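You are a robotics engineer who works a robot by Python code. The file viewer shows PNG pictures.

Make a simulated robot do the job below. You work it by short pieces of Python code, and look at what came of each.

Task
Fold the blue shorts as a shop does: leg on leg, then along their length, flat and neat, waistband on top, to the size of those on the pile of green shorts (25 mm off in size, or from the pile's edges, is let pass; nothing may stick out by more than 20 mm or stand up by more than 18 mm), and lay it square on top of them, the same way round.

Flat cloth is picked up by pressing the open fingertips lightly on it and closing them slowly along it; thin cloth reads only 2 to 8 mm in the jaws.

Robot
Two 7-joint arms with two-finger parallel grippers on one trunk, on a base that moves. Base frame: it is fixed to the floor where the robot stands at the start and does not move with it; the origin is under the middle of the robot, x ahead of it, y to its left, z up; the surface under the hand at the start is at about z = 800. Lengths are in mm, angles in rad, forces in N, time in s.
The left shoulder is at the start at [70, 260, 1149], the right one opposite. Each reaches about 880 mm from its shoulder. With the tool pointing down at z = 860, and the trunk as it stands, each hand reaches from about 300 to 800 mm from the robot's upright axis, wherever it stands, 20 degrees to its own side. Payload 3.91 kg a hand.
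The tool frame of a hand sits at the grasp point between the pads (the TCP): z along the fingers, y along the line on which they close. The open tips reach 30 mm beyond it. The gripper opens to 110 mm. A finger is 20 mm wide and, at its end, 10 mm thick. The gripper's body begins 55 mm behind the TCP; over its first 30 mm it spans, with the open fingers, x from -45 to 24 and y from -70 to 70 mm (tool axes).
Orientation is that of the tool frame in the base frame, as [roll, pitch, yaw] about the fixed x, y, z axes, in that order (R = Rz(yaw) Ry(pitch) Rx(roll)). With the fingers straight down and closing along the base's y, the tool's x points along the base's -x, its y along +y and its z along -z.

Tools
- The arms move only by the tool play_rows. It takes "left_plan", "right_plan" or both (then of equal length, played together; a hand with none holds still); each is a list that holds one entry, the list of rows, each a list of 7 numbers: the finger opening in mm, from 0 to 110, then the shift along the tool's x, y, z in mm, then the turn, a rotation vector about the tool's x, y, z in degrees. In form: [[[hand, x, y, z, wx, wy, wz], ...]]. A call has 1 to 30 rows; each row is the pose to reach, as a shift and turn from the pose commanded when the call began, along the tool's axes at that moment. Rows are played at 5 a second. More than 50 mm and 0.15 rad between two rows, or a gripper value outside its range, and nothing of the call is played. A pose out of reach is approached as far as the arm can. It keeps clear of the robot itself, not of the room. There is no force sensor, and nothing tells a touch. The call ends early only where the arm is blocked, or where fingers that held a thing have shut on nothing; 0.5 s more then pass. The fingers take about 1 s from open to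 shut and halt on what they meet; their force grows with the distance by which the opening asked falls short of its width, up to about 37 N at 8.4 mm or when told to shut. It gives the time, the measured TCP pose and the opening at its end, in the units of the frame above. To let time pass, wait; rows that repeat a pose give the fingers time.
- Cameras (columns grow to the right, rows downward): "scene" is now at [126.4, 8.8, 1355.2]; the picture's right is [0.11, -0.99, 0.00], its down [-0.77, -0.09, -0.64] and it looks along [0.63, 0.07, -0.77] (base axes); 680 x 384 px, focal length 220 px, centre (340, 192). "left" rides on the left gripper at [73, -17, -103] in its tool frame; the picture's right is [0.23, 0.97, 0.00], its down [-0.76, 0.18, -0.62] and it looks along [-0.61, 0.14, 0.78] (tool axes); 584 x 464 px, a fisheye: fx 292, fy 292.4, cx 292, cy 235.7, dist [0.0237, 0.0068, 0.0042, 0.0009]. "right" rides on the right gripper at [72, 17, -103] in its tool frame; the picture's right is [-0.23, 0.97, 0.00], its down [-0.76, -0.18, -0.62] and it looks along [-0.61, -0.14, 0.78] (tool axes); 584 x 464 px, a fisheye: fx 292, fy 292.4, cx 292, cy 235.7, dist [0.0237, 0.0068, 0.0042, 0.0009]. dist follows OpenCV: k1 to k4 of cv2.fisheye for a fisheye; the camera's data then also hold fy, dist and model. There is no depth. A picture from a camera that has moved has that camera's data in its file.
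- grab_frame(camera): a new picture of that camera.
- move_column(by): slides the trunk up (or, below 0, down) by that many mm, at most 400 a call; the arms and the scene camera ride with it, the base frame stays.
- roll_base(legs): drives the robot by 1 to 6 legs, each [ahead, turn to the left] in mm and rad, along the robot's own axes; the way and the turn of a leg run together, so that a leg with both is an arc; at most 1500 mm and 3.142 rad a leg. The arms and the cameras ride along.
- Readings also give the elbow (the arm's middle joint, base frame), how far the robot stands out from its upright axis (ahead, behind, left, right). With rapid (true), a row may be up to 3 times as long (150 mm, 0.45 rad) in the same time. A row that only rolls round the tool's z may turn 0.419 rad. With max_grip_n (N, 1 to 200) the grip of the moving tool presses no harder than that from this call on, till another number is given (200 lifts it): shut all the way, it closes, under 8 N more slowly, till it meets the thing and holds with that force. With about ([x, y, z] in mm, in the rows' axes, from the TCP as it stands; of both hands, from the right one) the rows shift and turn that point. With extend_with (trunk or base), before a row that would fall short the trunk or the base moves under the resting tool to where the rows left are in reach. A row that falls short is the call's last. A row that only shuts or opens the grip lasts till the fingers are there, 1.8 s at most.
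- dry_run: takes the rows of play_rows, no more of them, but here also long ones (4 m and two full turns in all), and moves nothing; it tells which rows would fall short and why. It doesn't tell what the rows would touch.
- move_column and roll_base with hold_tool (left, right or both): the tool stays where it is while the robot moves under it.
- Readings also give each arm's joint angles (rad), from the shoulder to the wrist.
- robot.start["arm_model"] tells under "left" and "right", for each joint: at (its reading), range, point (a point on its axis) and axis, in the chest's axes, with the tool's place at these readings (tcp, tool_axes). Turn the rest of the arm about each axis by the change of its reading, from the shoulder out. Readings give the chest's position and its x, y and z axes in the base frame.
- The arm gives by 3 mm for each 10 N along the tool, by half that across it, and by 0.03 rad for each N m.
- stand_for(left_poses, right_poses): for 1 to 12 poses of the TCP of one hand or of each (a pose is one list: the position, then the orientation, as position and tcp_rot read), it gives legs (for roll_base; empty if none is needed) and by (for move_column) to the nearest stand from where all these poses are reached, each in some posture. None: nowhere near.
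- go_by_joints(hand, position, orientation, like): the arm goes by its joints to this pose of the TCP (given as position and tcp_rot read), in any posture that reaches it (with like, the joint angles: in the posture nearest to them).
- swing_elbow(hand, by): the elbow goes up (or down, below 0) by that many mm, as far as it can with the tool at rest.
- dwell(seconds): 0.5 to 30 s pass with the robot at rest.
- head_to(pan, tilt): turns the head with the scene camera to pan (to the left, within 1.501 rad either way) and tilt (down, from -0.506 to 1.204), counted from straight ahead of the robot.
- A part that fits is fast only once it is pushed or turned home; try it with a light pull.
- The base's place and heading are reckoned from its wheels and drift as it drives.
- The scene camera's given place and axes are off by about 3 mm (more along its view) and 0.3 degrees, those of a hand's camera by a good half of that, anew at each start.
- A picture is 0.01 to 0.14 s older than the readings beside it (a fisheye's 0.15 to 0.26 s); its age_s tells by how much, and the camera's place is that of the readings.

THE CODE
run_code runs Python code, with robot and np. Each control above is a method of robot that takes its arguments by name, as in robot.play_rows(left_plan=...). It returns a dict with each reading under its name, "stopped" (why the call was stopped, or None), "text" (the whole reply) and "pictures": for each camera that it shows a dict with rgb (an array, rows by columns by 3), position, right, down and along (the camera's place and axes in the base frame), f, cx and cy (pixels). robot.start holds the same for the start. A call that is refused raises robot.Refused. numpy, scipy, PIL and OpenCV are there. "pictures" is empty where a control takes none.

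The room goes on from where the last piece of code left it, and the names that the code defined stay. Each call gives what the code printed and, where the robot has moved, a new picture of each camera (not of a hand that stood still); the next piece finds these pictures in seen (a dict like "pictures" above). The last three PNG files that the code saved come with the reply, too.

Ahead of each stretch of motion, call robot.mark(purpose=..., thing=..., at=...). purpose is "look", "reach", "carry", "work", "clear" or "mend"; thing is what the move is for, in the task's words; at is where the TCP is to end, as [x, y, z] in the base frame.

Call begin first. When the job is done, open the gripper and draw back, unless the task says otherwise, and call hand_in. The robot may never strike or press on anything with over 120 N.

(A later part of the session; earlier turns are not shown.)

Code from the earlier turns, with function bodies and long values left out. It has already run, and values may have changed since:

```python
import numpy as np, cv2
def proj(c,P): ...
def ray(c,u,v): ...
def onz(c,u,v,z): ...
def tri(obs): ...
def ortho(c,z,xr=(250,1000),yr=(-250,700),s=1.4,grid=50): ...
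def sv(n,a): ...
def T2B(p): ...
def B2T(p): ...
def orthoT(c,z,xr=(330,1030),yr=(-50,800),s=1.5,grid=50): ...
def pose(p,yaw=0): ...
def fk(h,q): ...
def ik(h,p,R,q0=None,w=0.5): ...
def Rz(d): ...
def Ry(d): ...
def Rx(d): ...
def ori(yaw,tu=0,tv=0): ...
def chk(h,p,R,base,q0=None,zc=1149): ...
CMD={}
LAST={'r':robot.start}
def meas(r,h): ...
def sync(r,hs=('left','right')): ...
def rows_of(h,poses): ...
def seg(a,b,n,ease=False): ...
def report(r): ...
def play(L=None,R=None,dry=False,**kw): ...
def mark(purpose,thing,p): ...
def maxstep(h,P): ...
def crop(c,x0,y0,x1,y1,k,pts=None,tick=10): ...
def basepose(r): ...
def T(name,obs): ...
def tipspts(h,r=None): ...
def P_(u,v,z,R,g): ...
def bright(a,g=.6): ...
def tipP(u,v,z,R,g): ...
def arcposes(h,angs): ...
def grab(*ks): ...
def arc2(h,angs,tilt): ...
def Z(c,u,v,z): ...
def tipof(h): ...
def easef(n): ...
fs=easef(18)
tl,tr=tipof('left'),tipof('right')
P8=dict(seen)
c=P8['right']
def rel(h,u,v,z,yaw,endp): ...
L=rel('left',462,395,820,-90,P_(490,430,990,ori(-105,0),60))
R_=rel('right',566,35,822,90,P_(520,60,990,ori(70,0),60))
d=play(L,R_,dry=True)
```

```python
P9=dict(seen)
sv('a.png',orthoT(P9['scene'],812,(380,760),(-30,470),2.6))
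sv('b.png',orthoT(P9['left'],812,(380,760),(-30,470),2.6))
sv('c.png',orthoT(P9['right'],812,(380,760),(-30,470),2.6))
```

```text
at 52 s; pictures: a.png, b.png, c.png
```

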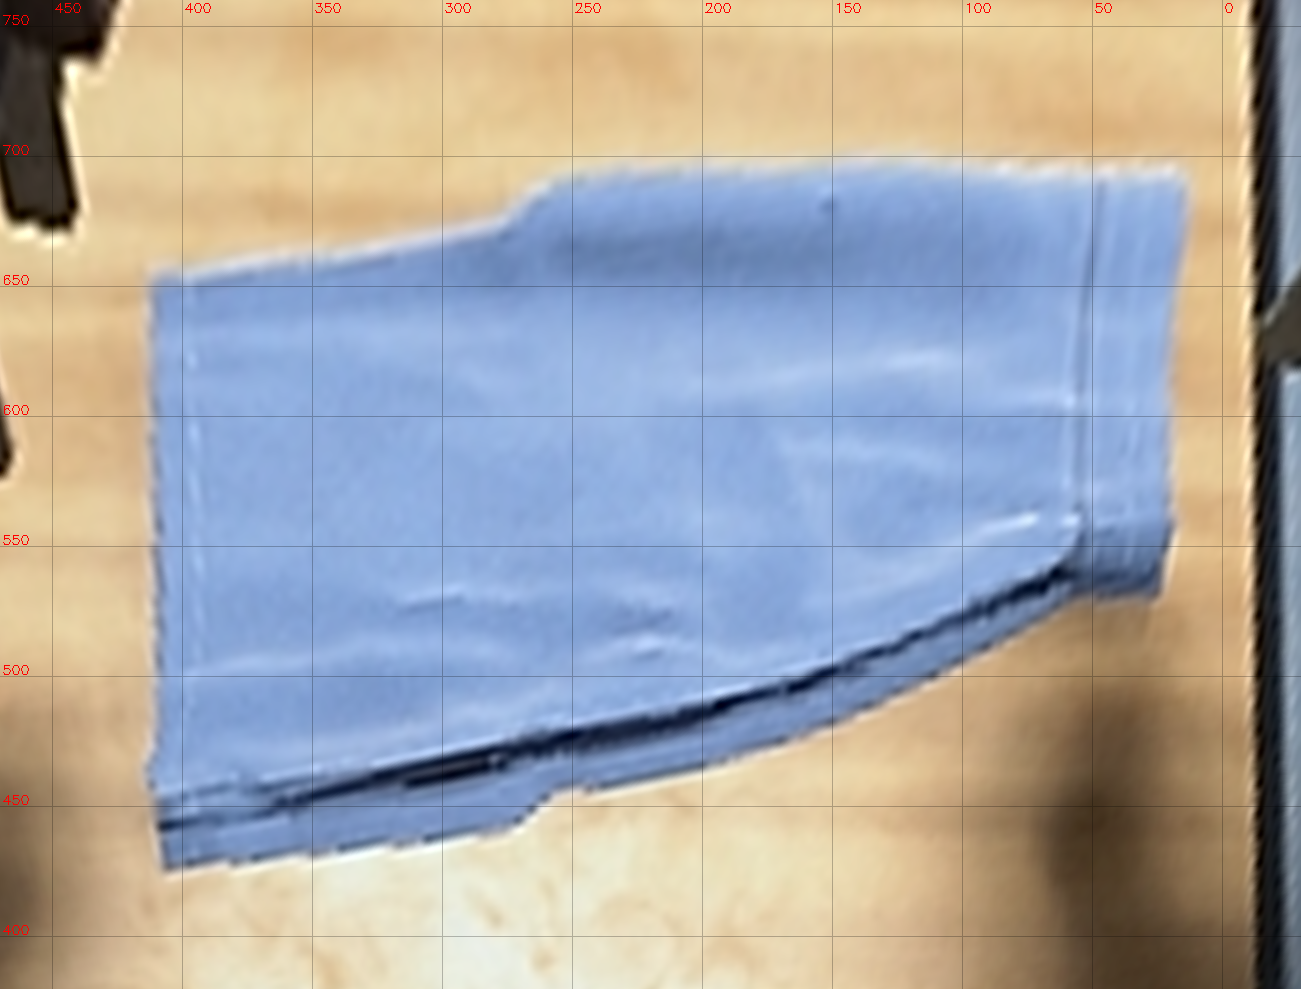

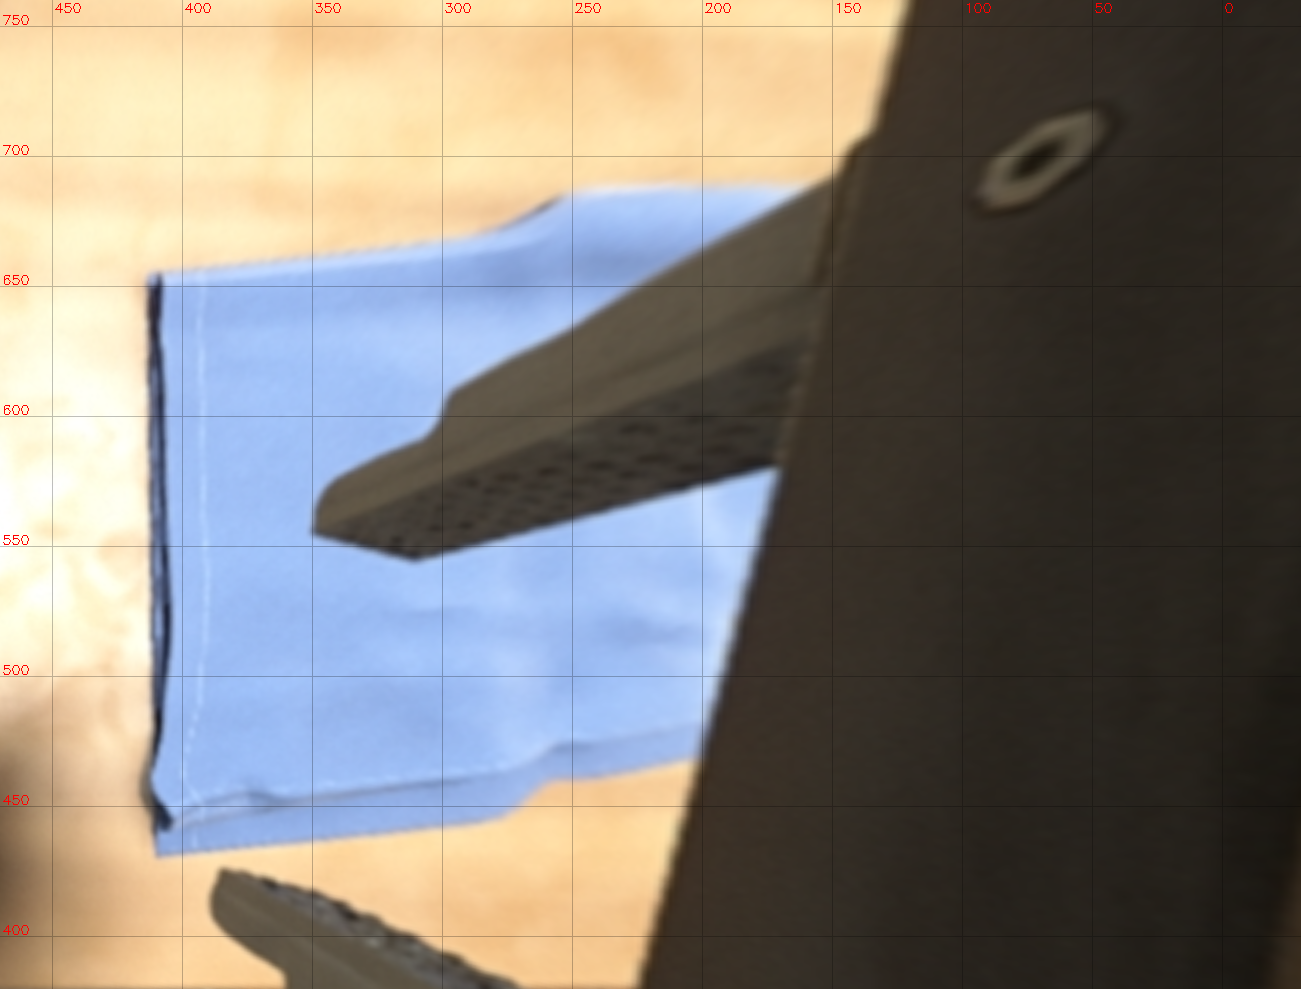

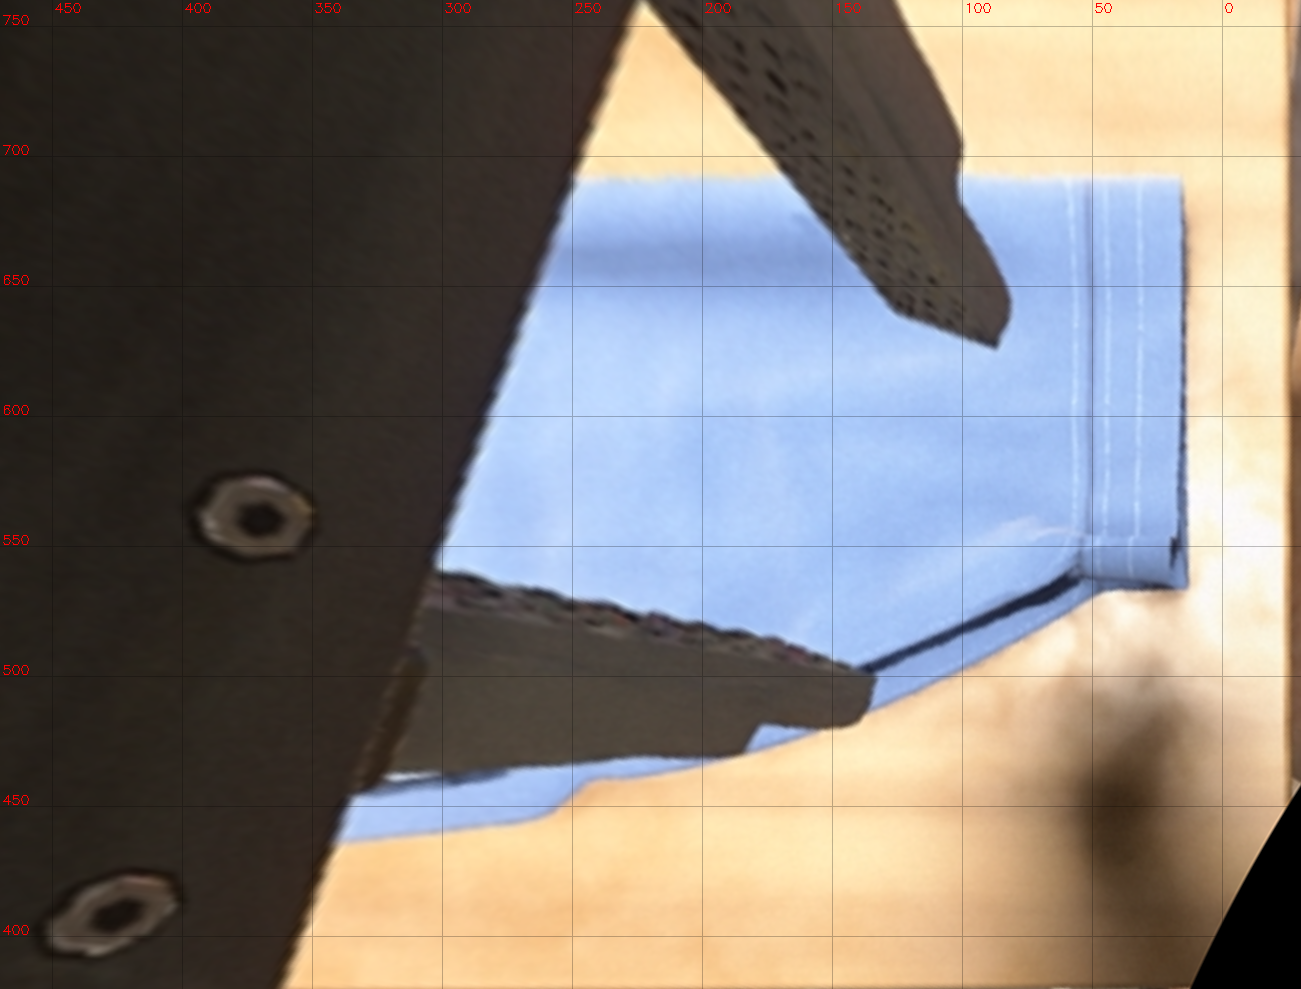

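```python
sv('a.png',crop(P9['left'],220,115,340,290,7))
sv('b.png',crop(P9['right'],220,70,460,280,5))
sv('c.png',crop(P9['scene'],335,160,495,250,9))
```

```text
at 52 s; pictures: a.png, b.png, c.png
```

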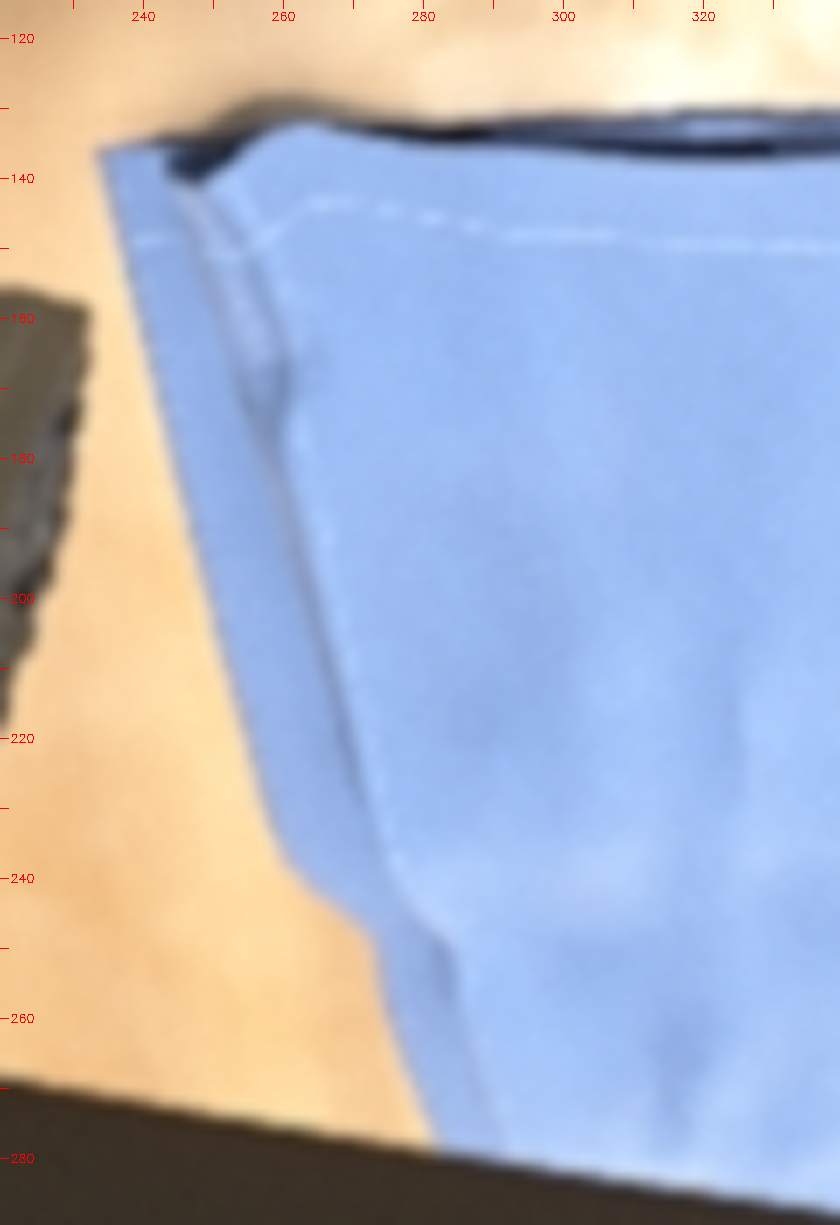

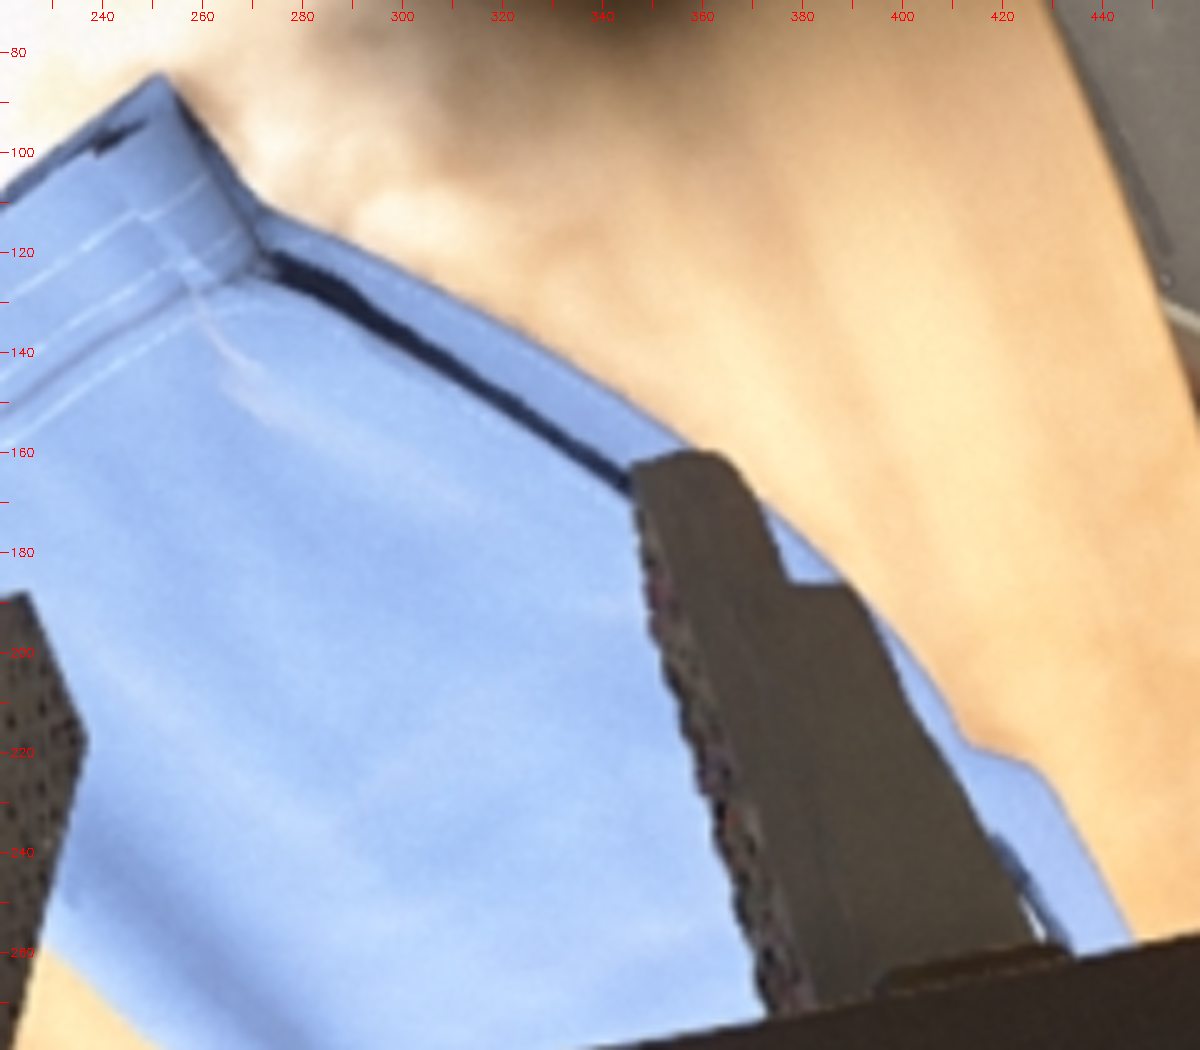

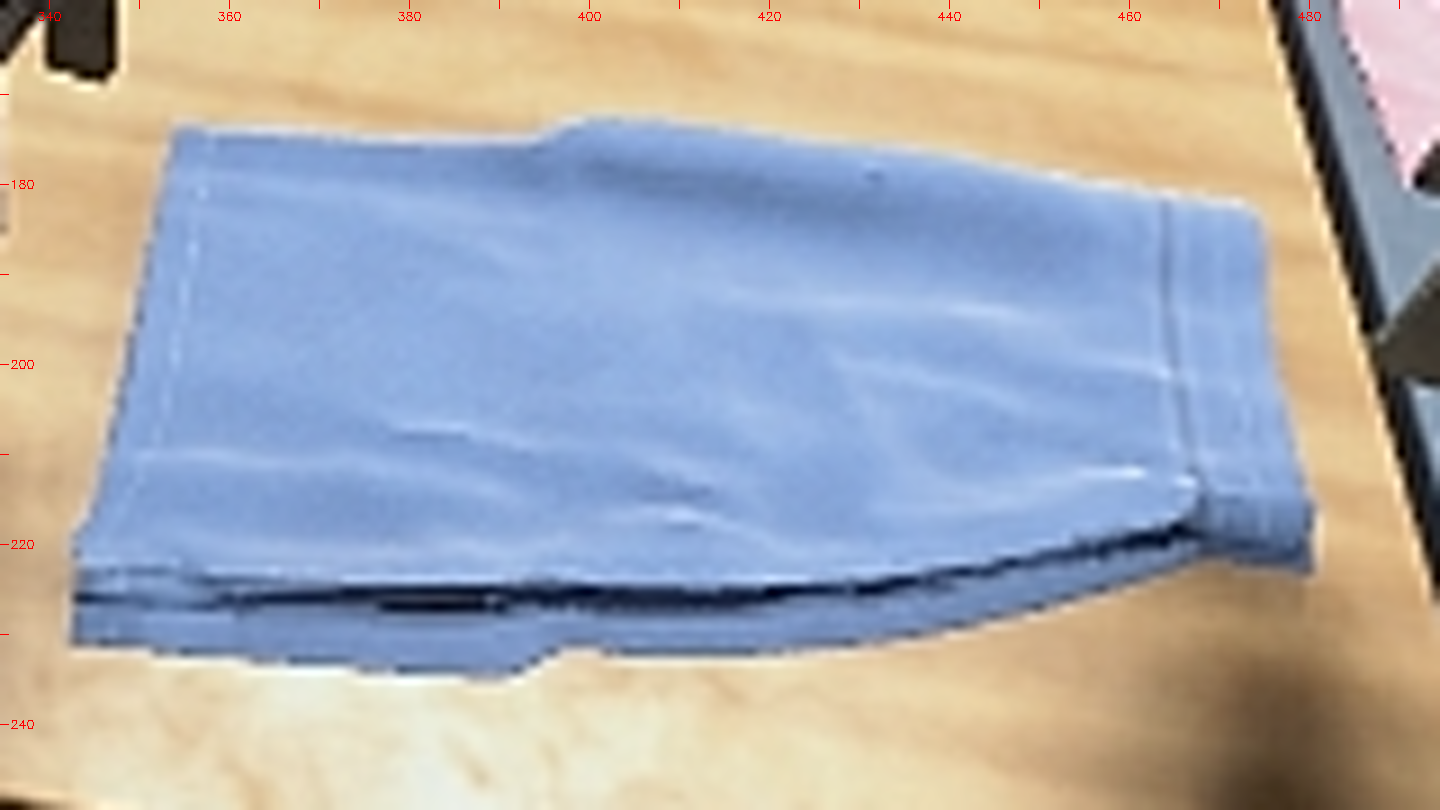

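```python
qL=np.array(LAST['r']['left_joint angles']);qR=np.array(LAST['r']['right_joint angles'])
for base in [(0,333,-15),(0,333,-20),(30,330,-18)]:
    q1=chk('left',[660,240,835],ori(-180),base,qL);q2=chk('right',[490,240,835],ori(0),base,np.r_[qR[:6],2.8])
    q1=chk('left',[660,240,1100],ori(-180),base,q1);q2=chk('right',[490,240,1100],ori(0),base,q2)
print()
for base in [(200,400,18.5),(180,420,15)]:
    for (u,z,t) in [(940,1065,30),(925,1030,35),(820,940,45),(725,848,55),(680,848,55)]:
        p,R,_=tipP(u,693,z,ori(-90,t),0);q1=chk('left',p,R,base,qL)
        p,R,_=tipP(u,523,z,ori(90,t),0);q2=chk('right',p,R,base,qR)
```

```text
left [660 240 835] (0, 333, -15) err 0.0 [ 1.74 -0.16 -2.54  0.89 -0.79  0.71 -0.05]
right [490 240 835] (0, 333, -15) err 0.0 [ 1.75 -0.16 -2.05  1.45 -1.08  0.23  2.93]
left [ 660  240 1100] (0, 333, -15) err 7.2 [ 2.12 -0.23 -2.54  0.71 -1.21  1.14 -0.41]
right [ 490  240 1100] (0, 333, -15) err 0.0 [ 2.23 -0.14 -1.87  1.36 -1.33  0.72  2.8 ]
left [660 240 835] (0, 333, -20) err 0.0 [ 1.77  0.   -2.45  1.06 -0.85  0.58 -0.04]
right [490 240 835] (0, 333, -20) err 0.0 [ 1.75 -0.28 -2.07  1.33 -1.07  0.29  2.86]
left [ 660  240 1100] (0, 333, -20) err 0.0 [ 2.19 -0.09 -2.54  0.92 -1.12  1.09 -0.27]
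right [ 490  240 1100] (0, 333, -20) err 0.0 [ 2.25 -0.26 -1.91  1.23 -1.3   0.79  2.72]
left [660 240 835] (30, 330, -18) err 0.0 [ 1.82 -0.03 -2.47  1.19 -0.77  0.54  0.08]
right [490 240 835] (30, 330, -18) err 0.0 [ 1.73 -0.19 -2.    1.51 -1.12  0.18  2.97]
left [ 660  240 1100] (30, 330, -18) err 0.0 [ 2.27 -0.08 -2.5   1.12 -0.95  1.03 -0.07]
right [ 490  240 1100] (30, 330, -18) err 0.0 [ 2.22 -0.15 -1.77  1.43 -1.37  0.68  2.85]

left [ 925.  693. 1091.] (200, 400, 18.5) err 0.0 [ 2.03 -0.17 -2.48  0.67 -0.69  0.69  0.93]
right [ 925.  523. 1091.] (200, 400, 18.5) err 0.0 [ 2.13 -0.09 -2.31  1.   -1.1   0.37  1.42]
left [ 908.  693. 1055.] (200, 400, 18.5) err 0.0 [ 2.01 -0.   -2.22  1.   -0.77  0.28  0.89]
right [ 908.  523. 1055.] (200, 400, 18.5) err 0.0 [ 2.1  -0.02 -2.21  1.22 -1.12  0.1   1.55]
left [799. 693. 961.] (200, 400, 18.5) err 0.0 [ 1.93  0.31 -2.12  1.75 -0.72 -0.44  1.05]
right [799. 523. 961.] (200, 400, 18.5) err 0.0 [ 2.   -0.09 -2.15  1.73 -1.31 -0.35  2.13]
left [700. 693. 865.] (200, 400, 18.5) err 0.0 [ 1.71  0.44 -2.27  2.09 -0.35 -1.04  0.84]
right [700. 523. 865.] (200, 400, 18.5) err 12.1 [ 0.94  0.22 -1.47  1.98  0.   -1.98  0.09]
left [655. 693. 865.] (200, 400, 18.5) err 0.0 [ 1.62  0.54 -2.17  2.23 -0.43 -1.17  0.79]
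right [655. 523. 865.] (200, 400, 18.5) err 32.5 [ 0.94  0.22 -1.54  2.07  0.   -1.98  0.16]
left [ 925.  693. 1091.] (180, 420, 15) err 0.0 [ 2.02 -0.16 -2.53  0.64 -0.68  0.71  0.97]
right [ 925.  523. 1091.] (180, 420, 15) err 0.0 [ 2.1  -0.17 -2.42  0.85 -1.01  0.49  1.37]
left [ 908.  693. 1055.] (180, 420, 15) err 0.0 [ 2.01  0.01 -2.24  0.97 -0.78  0.29  0.91]
right [ 908.  523. 1055.] (180, 420, 15) err 0.0 [ 2.07 -0.08 -2.25  1.09 -1.06  0.16  1.47]
left [799. 693. 961.] (180, 420, 15) err 0.0 [ 1.93  0.31 -2.13  1.73 -0.74 -0.44  1.1 ]
right [799. 523. 961.] (180, 420, 15) err 0.0 [ 1.99 -0.09 -2.15  1.66 -1.25 -0.36  2.01]
left [700. 693. 865.] (180, 420, 15) err 0.0 [ 1.73  0.41 -2.28  2.08 -0.46 -1.06  1.  ]
right [700. 523. 865.] (180, 420, 15) err 0.0 [ 0.97  0.2  -1.5   1.94  0.07 -1.96  0.01]
left [655. 693. 865.] (180, 420, 15) err 0.0 [ 1.67  0.47 -2.2   2.22 -0.63 -1.19  1.08]
right [655. 523. 865.] (180, 420, 15) err 17.8 [ 0.94  0.2  -1.53  2.04  0.   -1.98  0.11]
at 52 s; pictures: none, as the robot has not moved
```

```python
mark('reach','blue shorts',[660,240,835])
r=robot.roll_base(legs=[[0,np.deg2rad(-24)]]);LAST['r']=r;sync(r);report(r);print(basepose(r))
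def via(h,mid,end,n):
    a=CMD[h];S_=seg(a,end,n,True);t=np.arange(1,n+1)/n;t=0.5*t+0.5*t*t*(3-2*t)
    return [((1-x)**2*a[0]+2*x*(1-x)*np.array(mid,float)+x*x*end[0],s[1],s[2]) for x,s in zip(t,S_)]
L=via('left',[660,280,960],P_(661,240,890,ori(-180),70),14)
R_=via('right',[470,150,980],P_(490,240,890,ori(0),70),14)
print(maxstep('left',L),maxstep('right',R_))
d=play(L,R_,dry=True)
```

```text
t 54.0 stopped None base [94.2, 319.8, -0.633] chest [93.8, 318.0, 1149.6]
left [486.7 219.2 990. ] cmd [486.7 219.2 990. ] angerr 0.0 gap 59.7 [2.077, 0.106, -1.969, 1.744, -1.15, 0.435, 1.272] elbow [ 473.  454. 1323.]
right [ 361.4 -130.4  990.6] cmd [ 361.4 -130.4  990.6] angerr 0.0 gap 60.3 [2.162, 0.709, -2.129, 1.936, -1.278, 0.354, 1.593] elbow [ 151. -238. 1306.]
[ -1.09 333.38 -19.67]
(np.float64(22.6), 0.078) (np.float64(40.1), 0.071)
every row is in reach
at 54 s; pictures: scene, right, left
```

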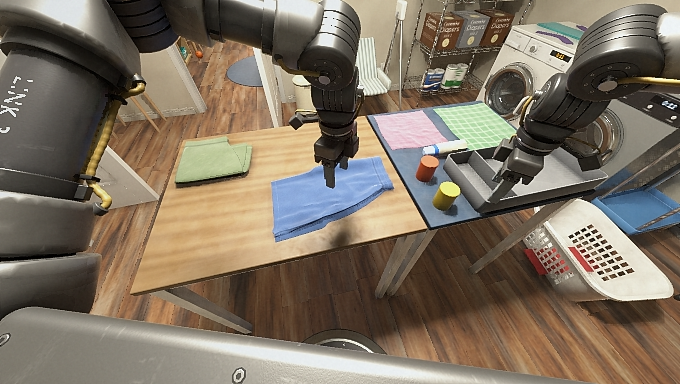

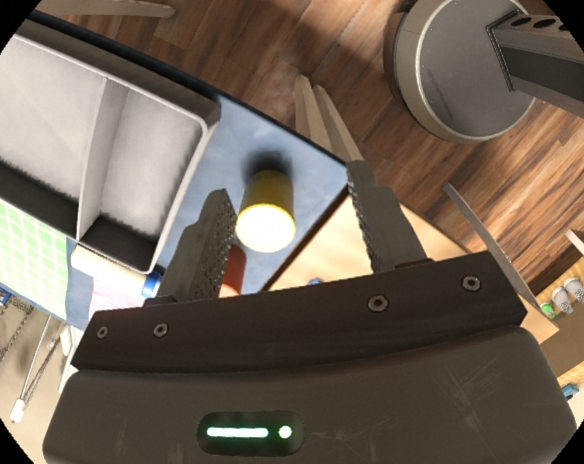

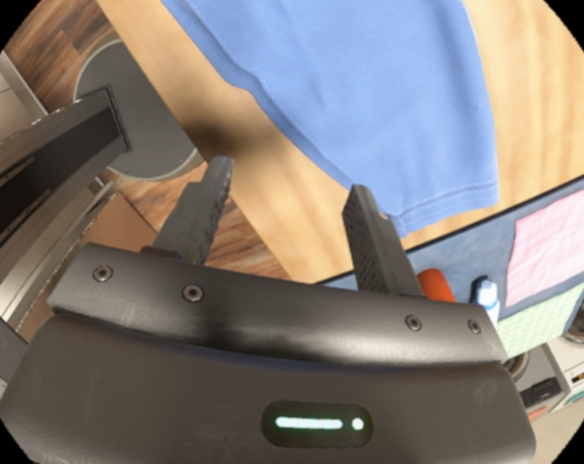

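```python
P10=dict(seen)
sv('a.png',orthoT(P10['scene'],812,(380,760),(-30,470),2.6))
sv('b.png',orthoT(P10['left'],812,(380,760),(-30,470),2.6))
r=play(L,R_)
```

```text
t 57.3 stopped None base [94.2, 319.8, -0.631] chest [93.2, 317.7, 1150.3]
left [660.8 240.  890.8] cmd [661. 240. 890.] angerr 0.2 gap 68.7 [1.801, 0.024, -2.243, 0.986, -1.115, 0.552, -0.22] elbow [ 498.  417. 1218.]
right [489.6 240.  889.9] cmd [490. 240. 890.] angerr 0.1 gap 69.3 [1.799, -0.236, -1.925, 1.356, -1.218, 0.302, 2.84] elbow [ 352.   56. 1222.]
at 57 s; pictures: scene, right, left, a.png, b.png
```

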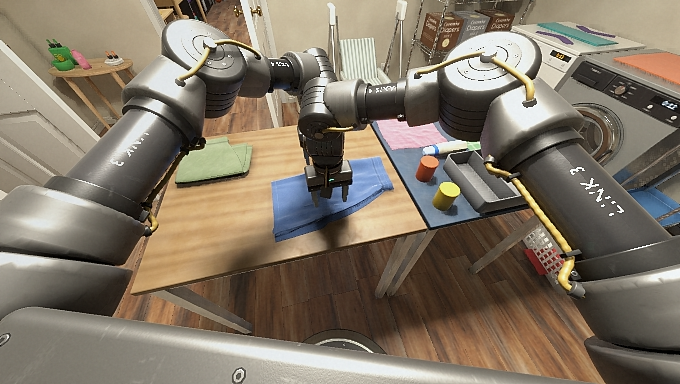

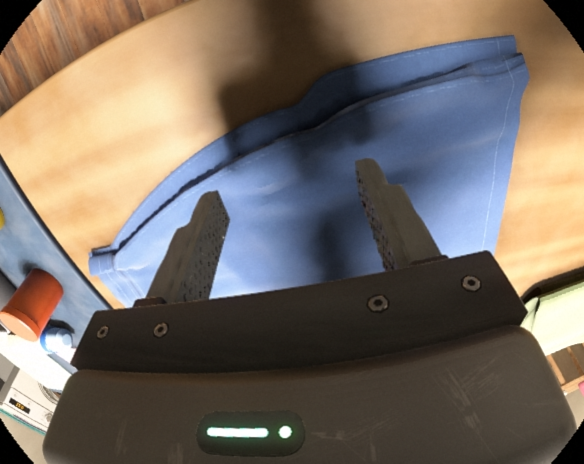

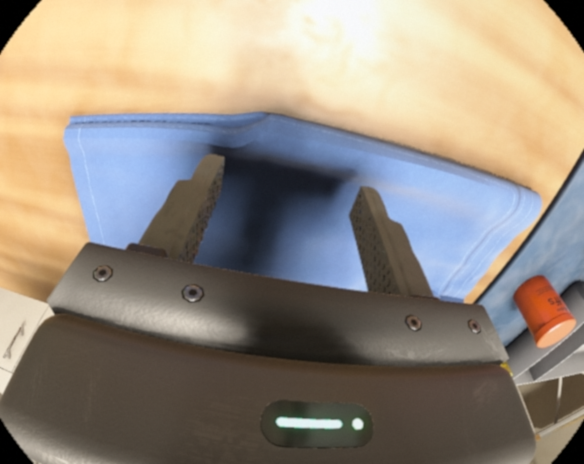

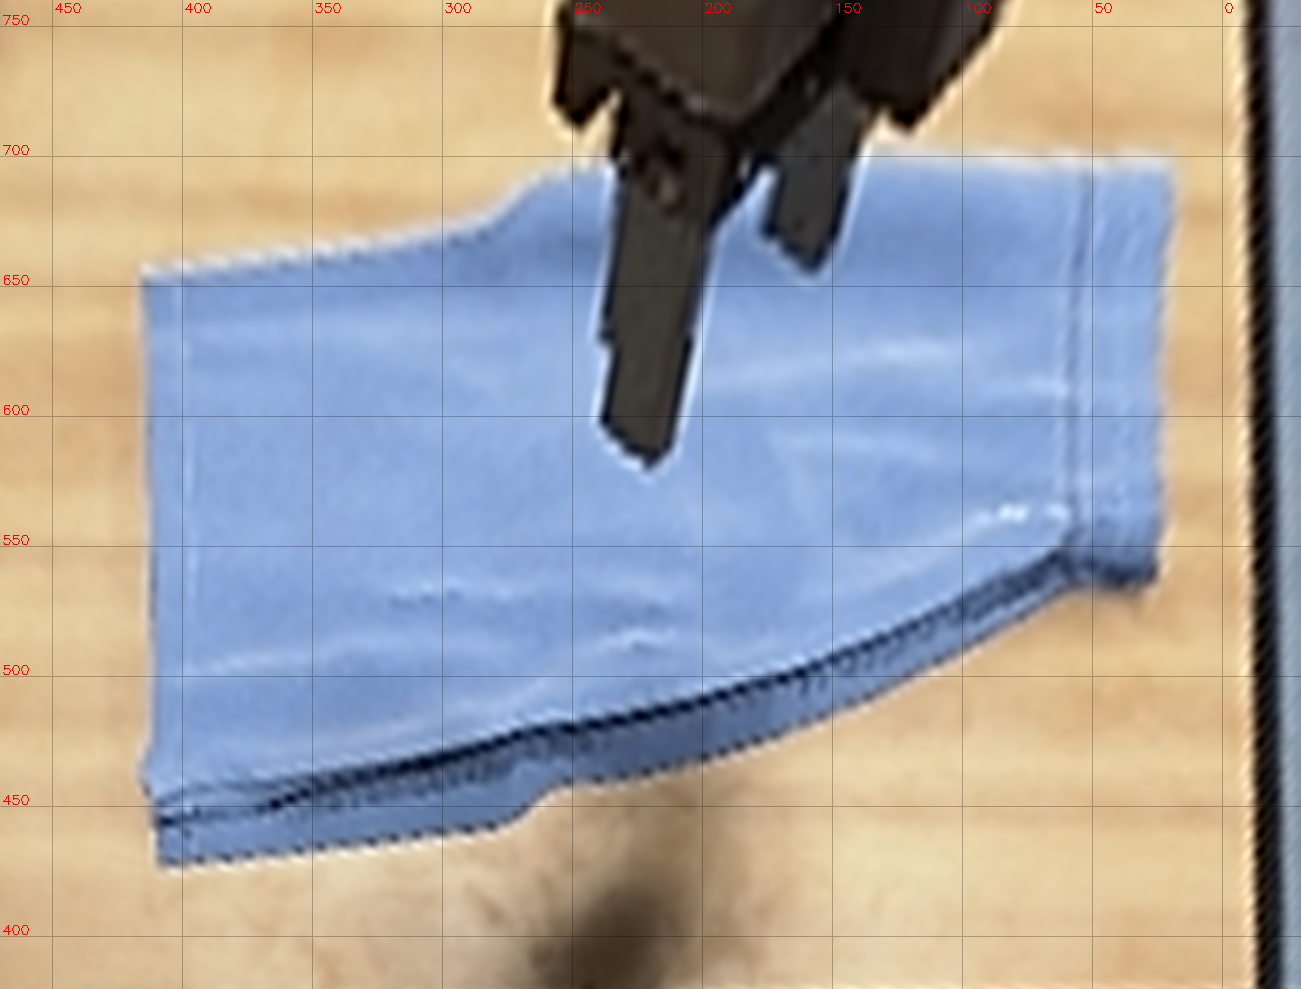

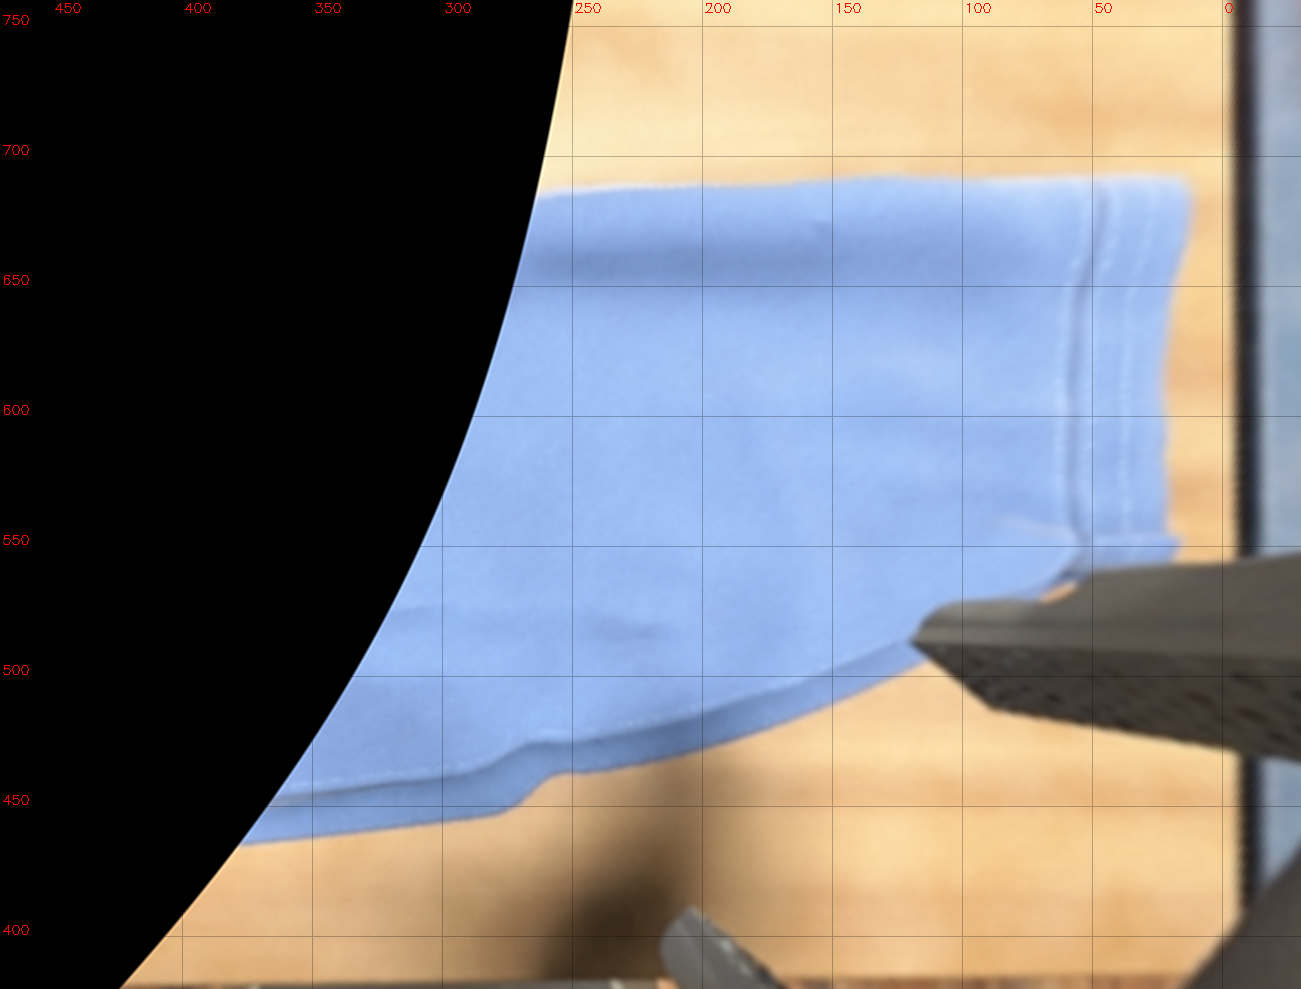

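```python
P11=dict(seen)
def foot(o,xr,yr,s,u,v,g):
    for sg in (-1,1):
        a=(int((yr[1]-(v+sg*g/2))*s),int((xr[1]-(u+10))*s));b=(int((yr[1]-(v+sg*(g/2+10)))*s),int((xr[1]-(u-10))*s))
        cv2.rectangle(o,a,b,(255,0,0),1)
    return o
xr,yr=(380,760),(-30,470)
sv('a.png',foot(bright(orthoT(P11['left'],812,xr,yr,2.6),.8),xr,yr,2.6,661,240,70))
sv('b.png',foot(bright(orthoT(P11['right'],812,xr,yr,2.6),.8),xr,yr,2.6,490,240,70))
```

```text
at 57 s; pictures: a.png, b.png
```

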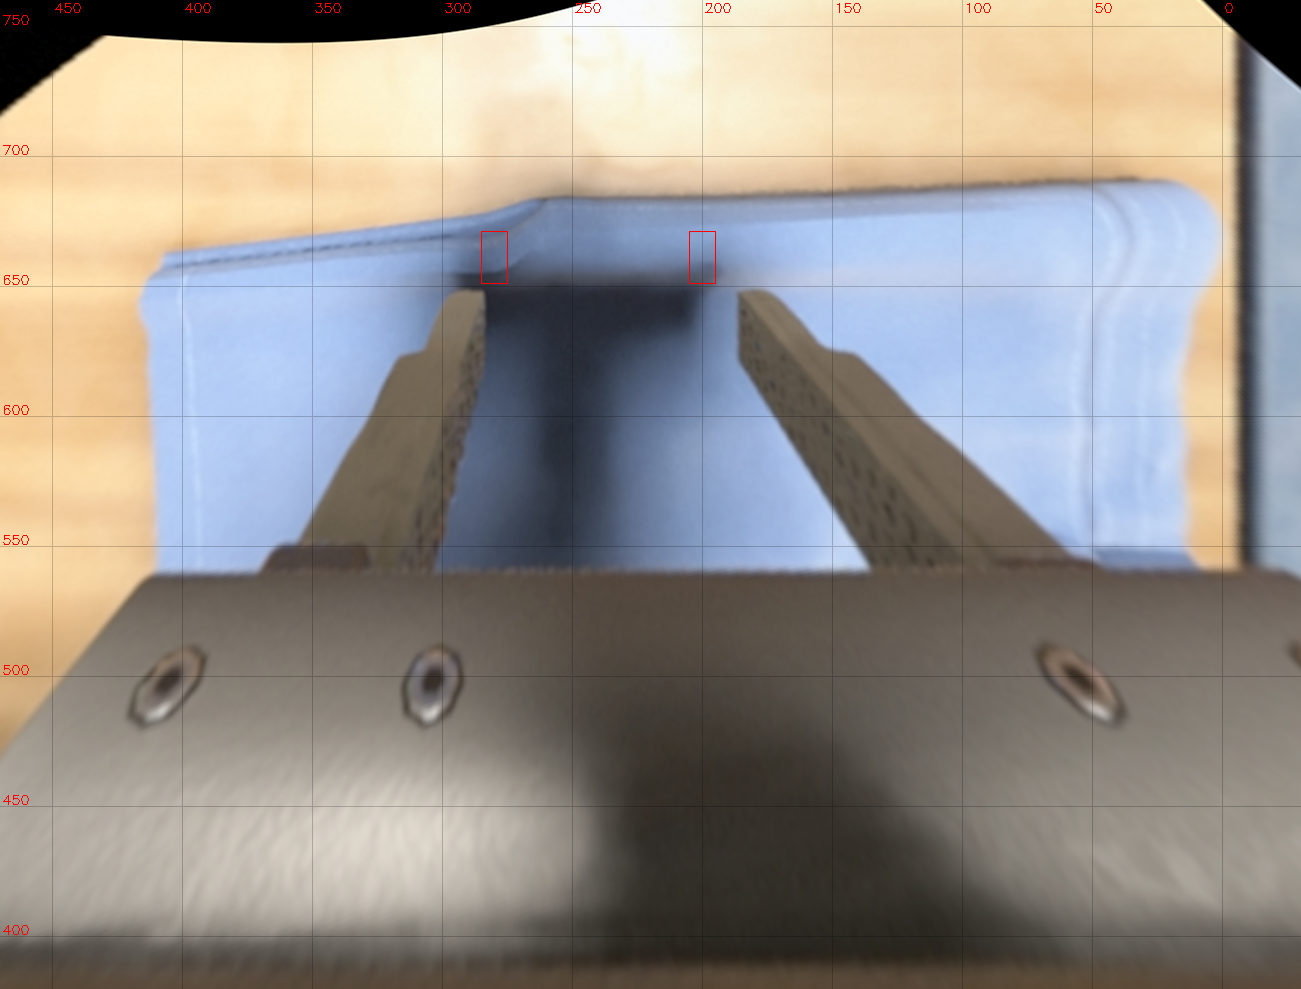

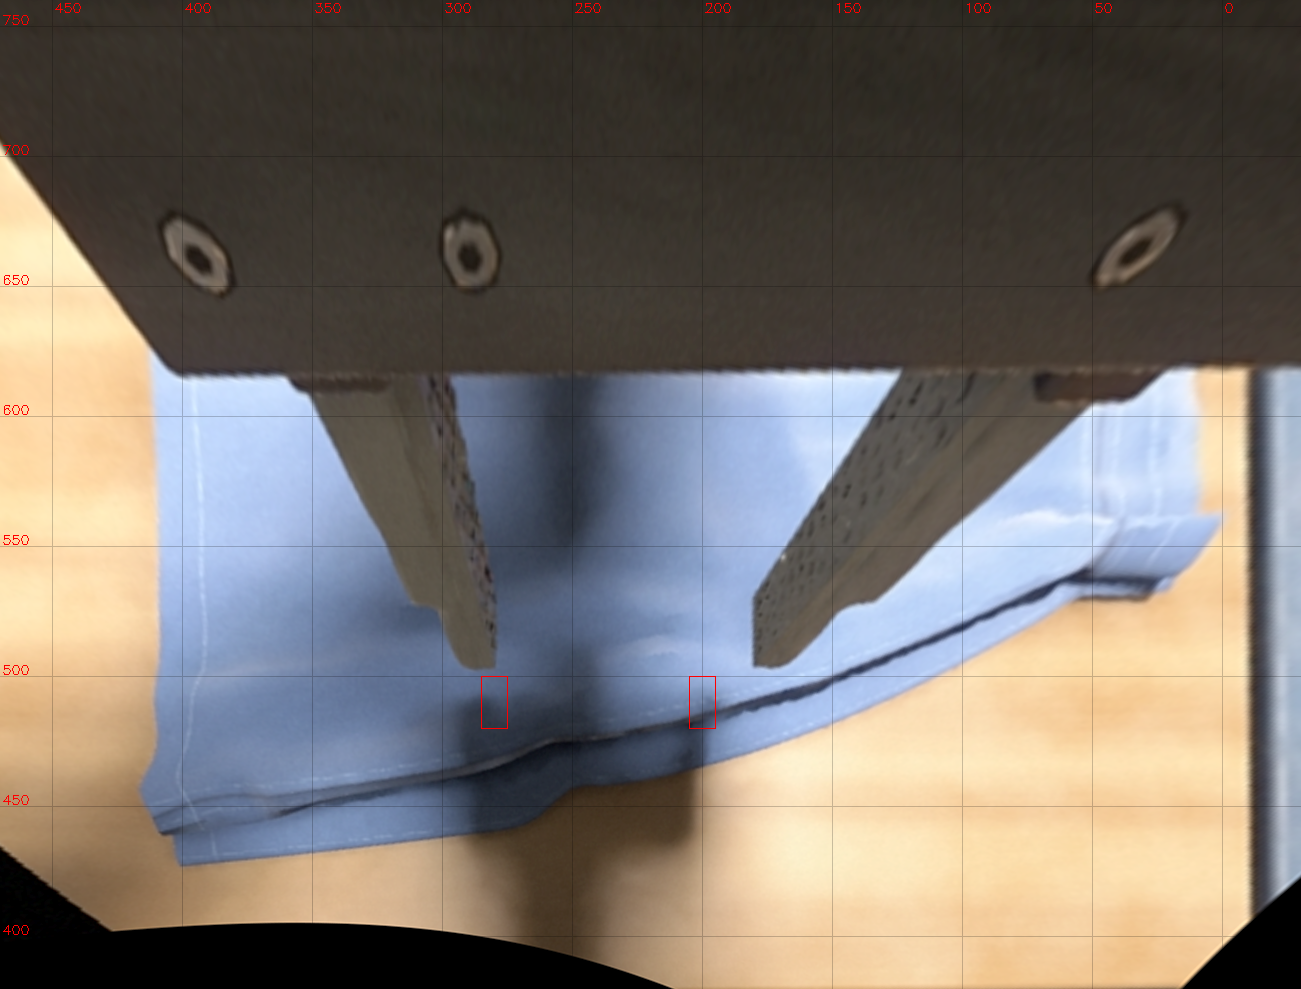

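```python
L=[P_(659,240,z,ori(-180),70) for z in (872,856,844,837,833)]
R_=[P_(493,240,z,ori(0),70) for z in (872,856,844,837,833)]
r=play(L,R_)
```

```text
t 58.8 stopped None base [94.2, 319.8, -0.631] chest [92.5, 318.0, 1150.5]
left [658.7 240.  835. ] cmd [659. 240. 833.] angerr 0.3 gap 68.7 [1.698, 0.017, -2.253, 0.948, -1.058, 0.487, -0.215] elbow [ 501.  412. 1179.]
right [492.6 240.  835.2] cmd [493. 240. 833.] angerr 0.1 gap 69.3 [1.689, -0.257, -1.983, 1.29, -1.175, 0.229, 2.803] elbow [ 358.   61. 1181.]
at 59 s; pictures: scene, right, left
```

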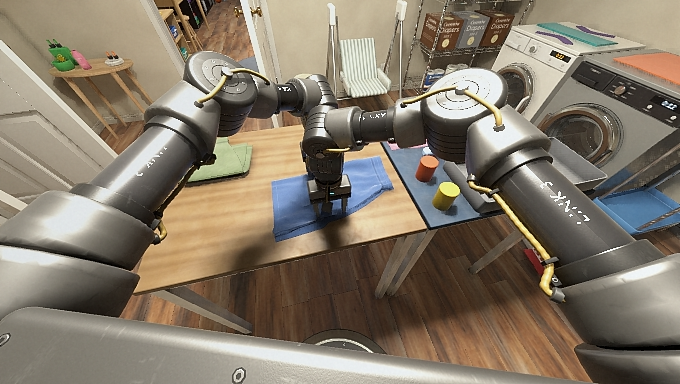

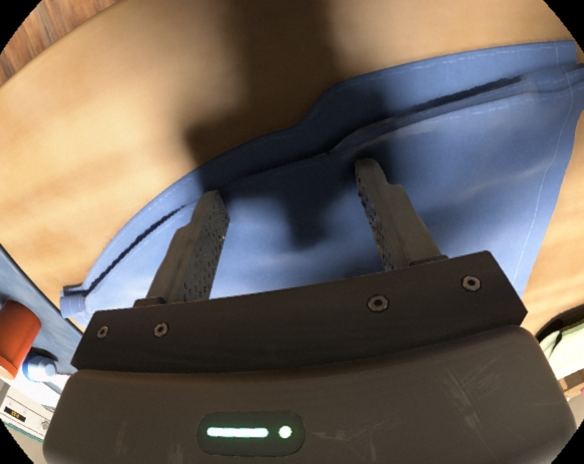

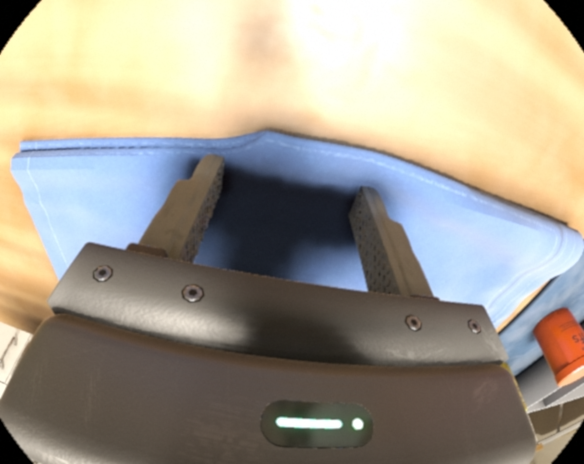

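```python
gs=[63,56,49,42,35,28]
L=[P_(659,240,832,ori(-180),g) for g in gs]
R_=[P_(493,240,832,ori(0),g) for g in gs]
mark('work','blue shorts',[659,240,832])
r=play(L,R_)
P12=dict(seen)
```

```text
t 61.6 stopped None base [94.2, 319.8, -0.631] chest [92.1, 318.3, 1150.3]
left [658.  239.9 835.1] cmd [659. 240. 832.] angerr 0.4 gap 27.6 [1.7, 0.021, -2.248, 0.96, -1.056, 0.473, -0.211] elbow [ 502.  414. 1180.]
right [492.1 240.1 835.3] cmd [493. 240. 832.] angerr 0.3 gap 27.3 [1.688, -0.255, -1.979, 1.29, -1.176, 0.227, 2.805] elbow [ 358.   61. 1180.]
at 62 s; pictures: scene, right, left
```

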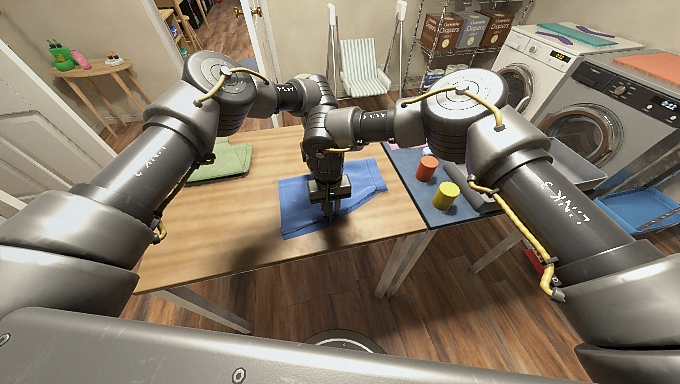

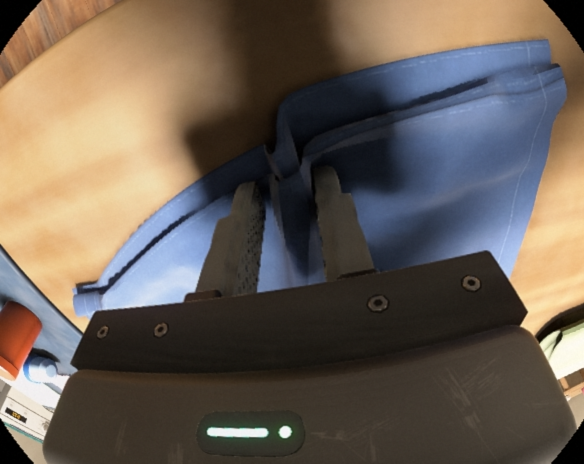

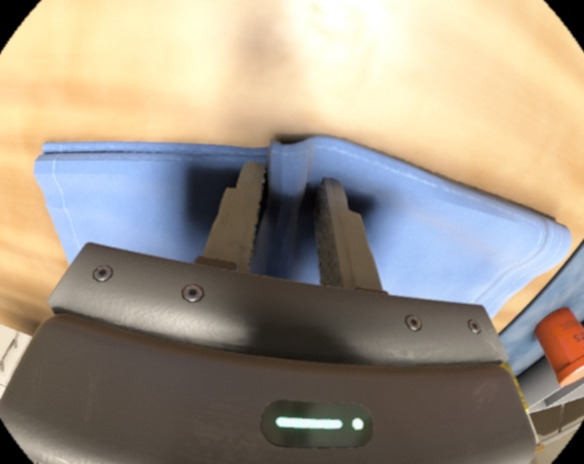

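```python
gs=[21,14,0]
L=[P_(659,240,832.5,ori(-180),g) for g in gs]
R_=[P_(493,240,832.5,ori(0),g) for g in gs]
r=play(L,R_)
P13=dict(seen)
```

```text
t 63.5 stopped None base [94.2, 319.8, -0.631] chest [91.9, 318.4, 1150.3]
left [657.9 240.4 836.2] cmd [659.  240.  832.5] angerr 0.2 gap 8.7 [1.7, 0.021, -2.248, 0.958, -1.059, 0.478, -0.213] elbow [ 502.  414. 1180.]
right [492.4 240.2 836. ] cmd [493.  240.  832.5] angerr 0.2 gap 10.2 [1.688, -0.253, -1.977, 1.288, -1.176, 0.23, 2.8] elbow [ 358.   60. 1180.]
at 64 s; pictures: scene, right, left
```

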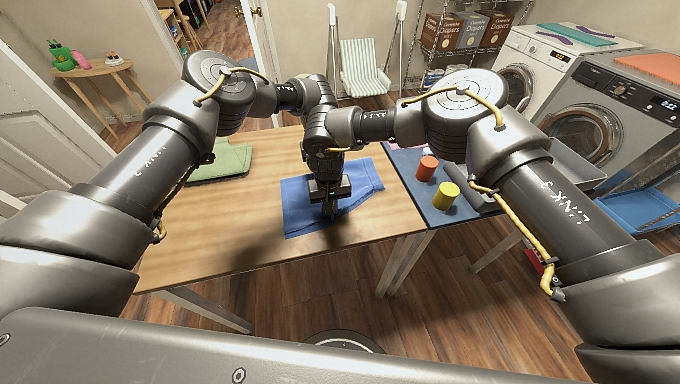

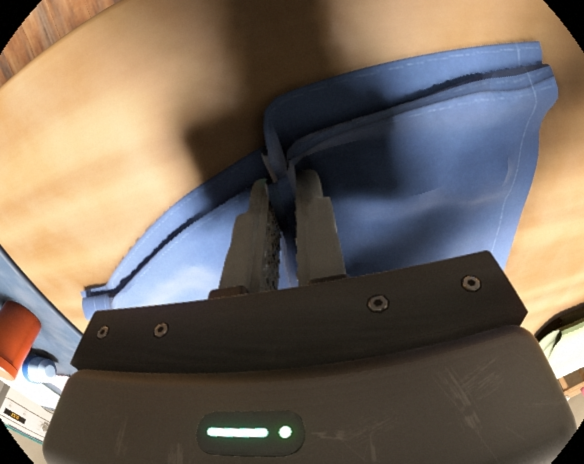

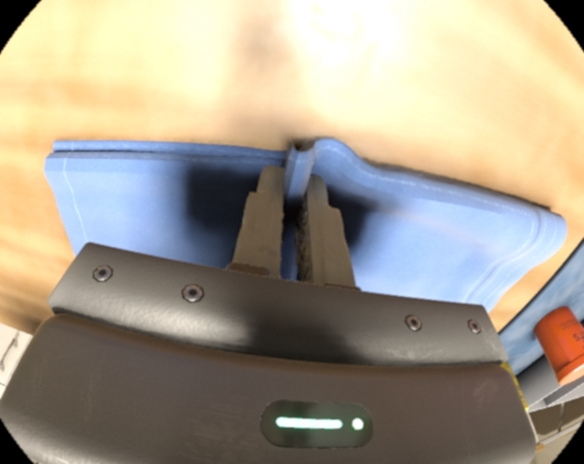

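```python
L=seg(CMD['left'],P_(660,240,1085,ori(-180),0),16,True)
R_=seg(CMD['right'],P_(492,240,1085,ori(0),0),16,True)
print(maxstep('left',L),maxstep('right',R_))
d=play(L,R_,dry=True)
if 'every row' in d['text']:
    mark('work','blue shorts',[576,240,1085]);r=play(L,R_)
```

```text
(np.float64(19.7), 0.0) (np.float64(19.7), 0.0)
every row is in reach
t 67.6 stopped None base [94.2, 319.8, -0.631] chest [93.4, 317.7, 1150.2]
left [ 659.6  239.4 1084.8] cmd [ 660.  240. 1085.] angerr 0.3 gap 8.1 [2.152, -0.096, -2.491, 0.901, -1.157, 1.033, -0.297] elbow [ 441.  394. 1336.]
right [ 492.   239.8 1084.7] cmd [ 492.  240. 1085.] angerr 0.3 gap 9.9 [2.217, -0.246, -1.908, 1.264, -1.283, 0.749, 2.745] elbow [ 296.   80. 1359.]
at 68 s; pictures: scene, right, left
```

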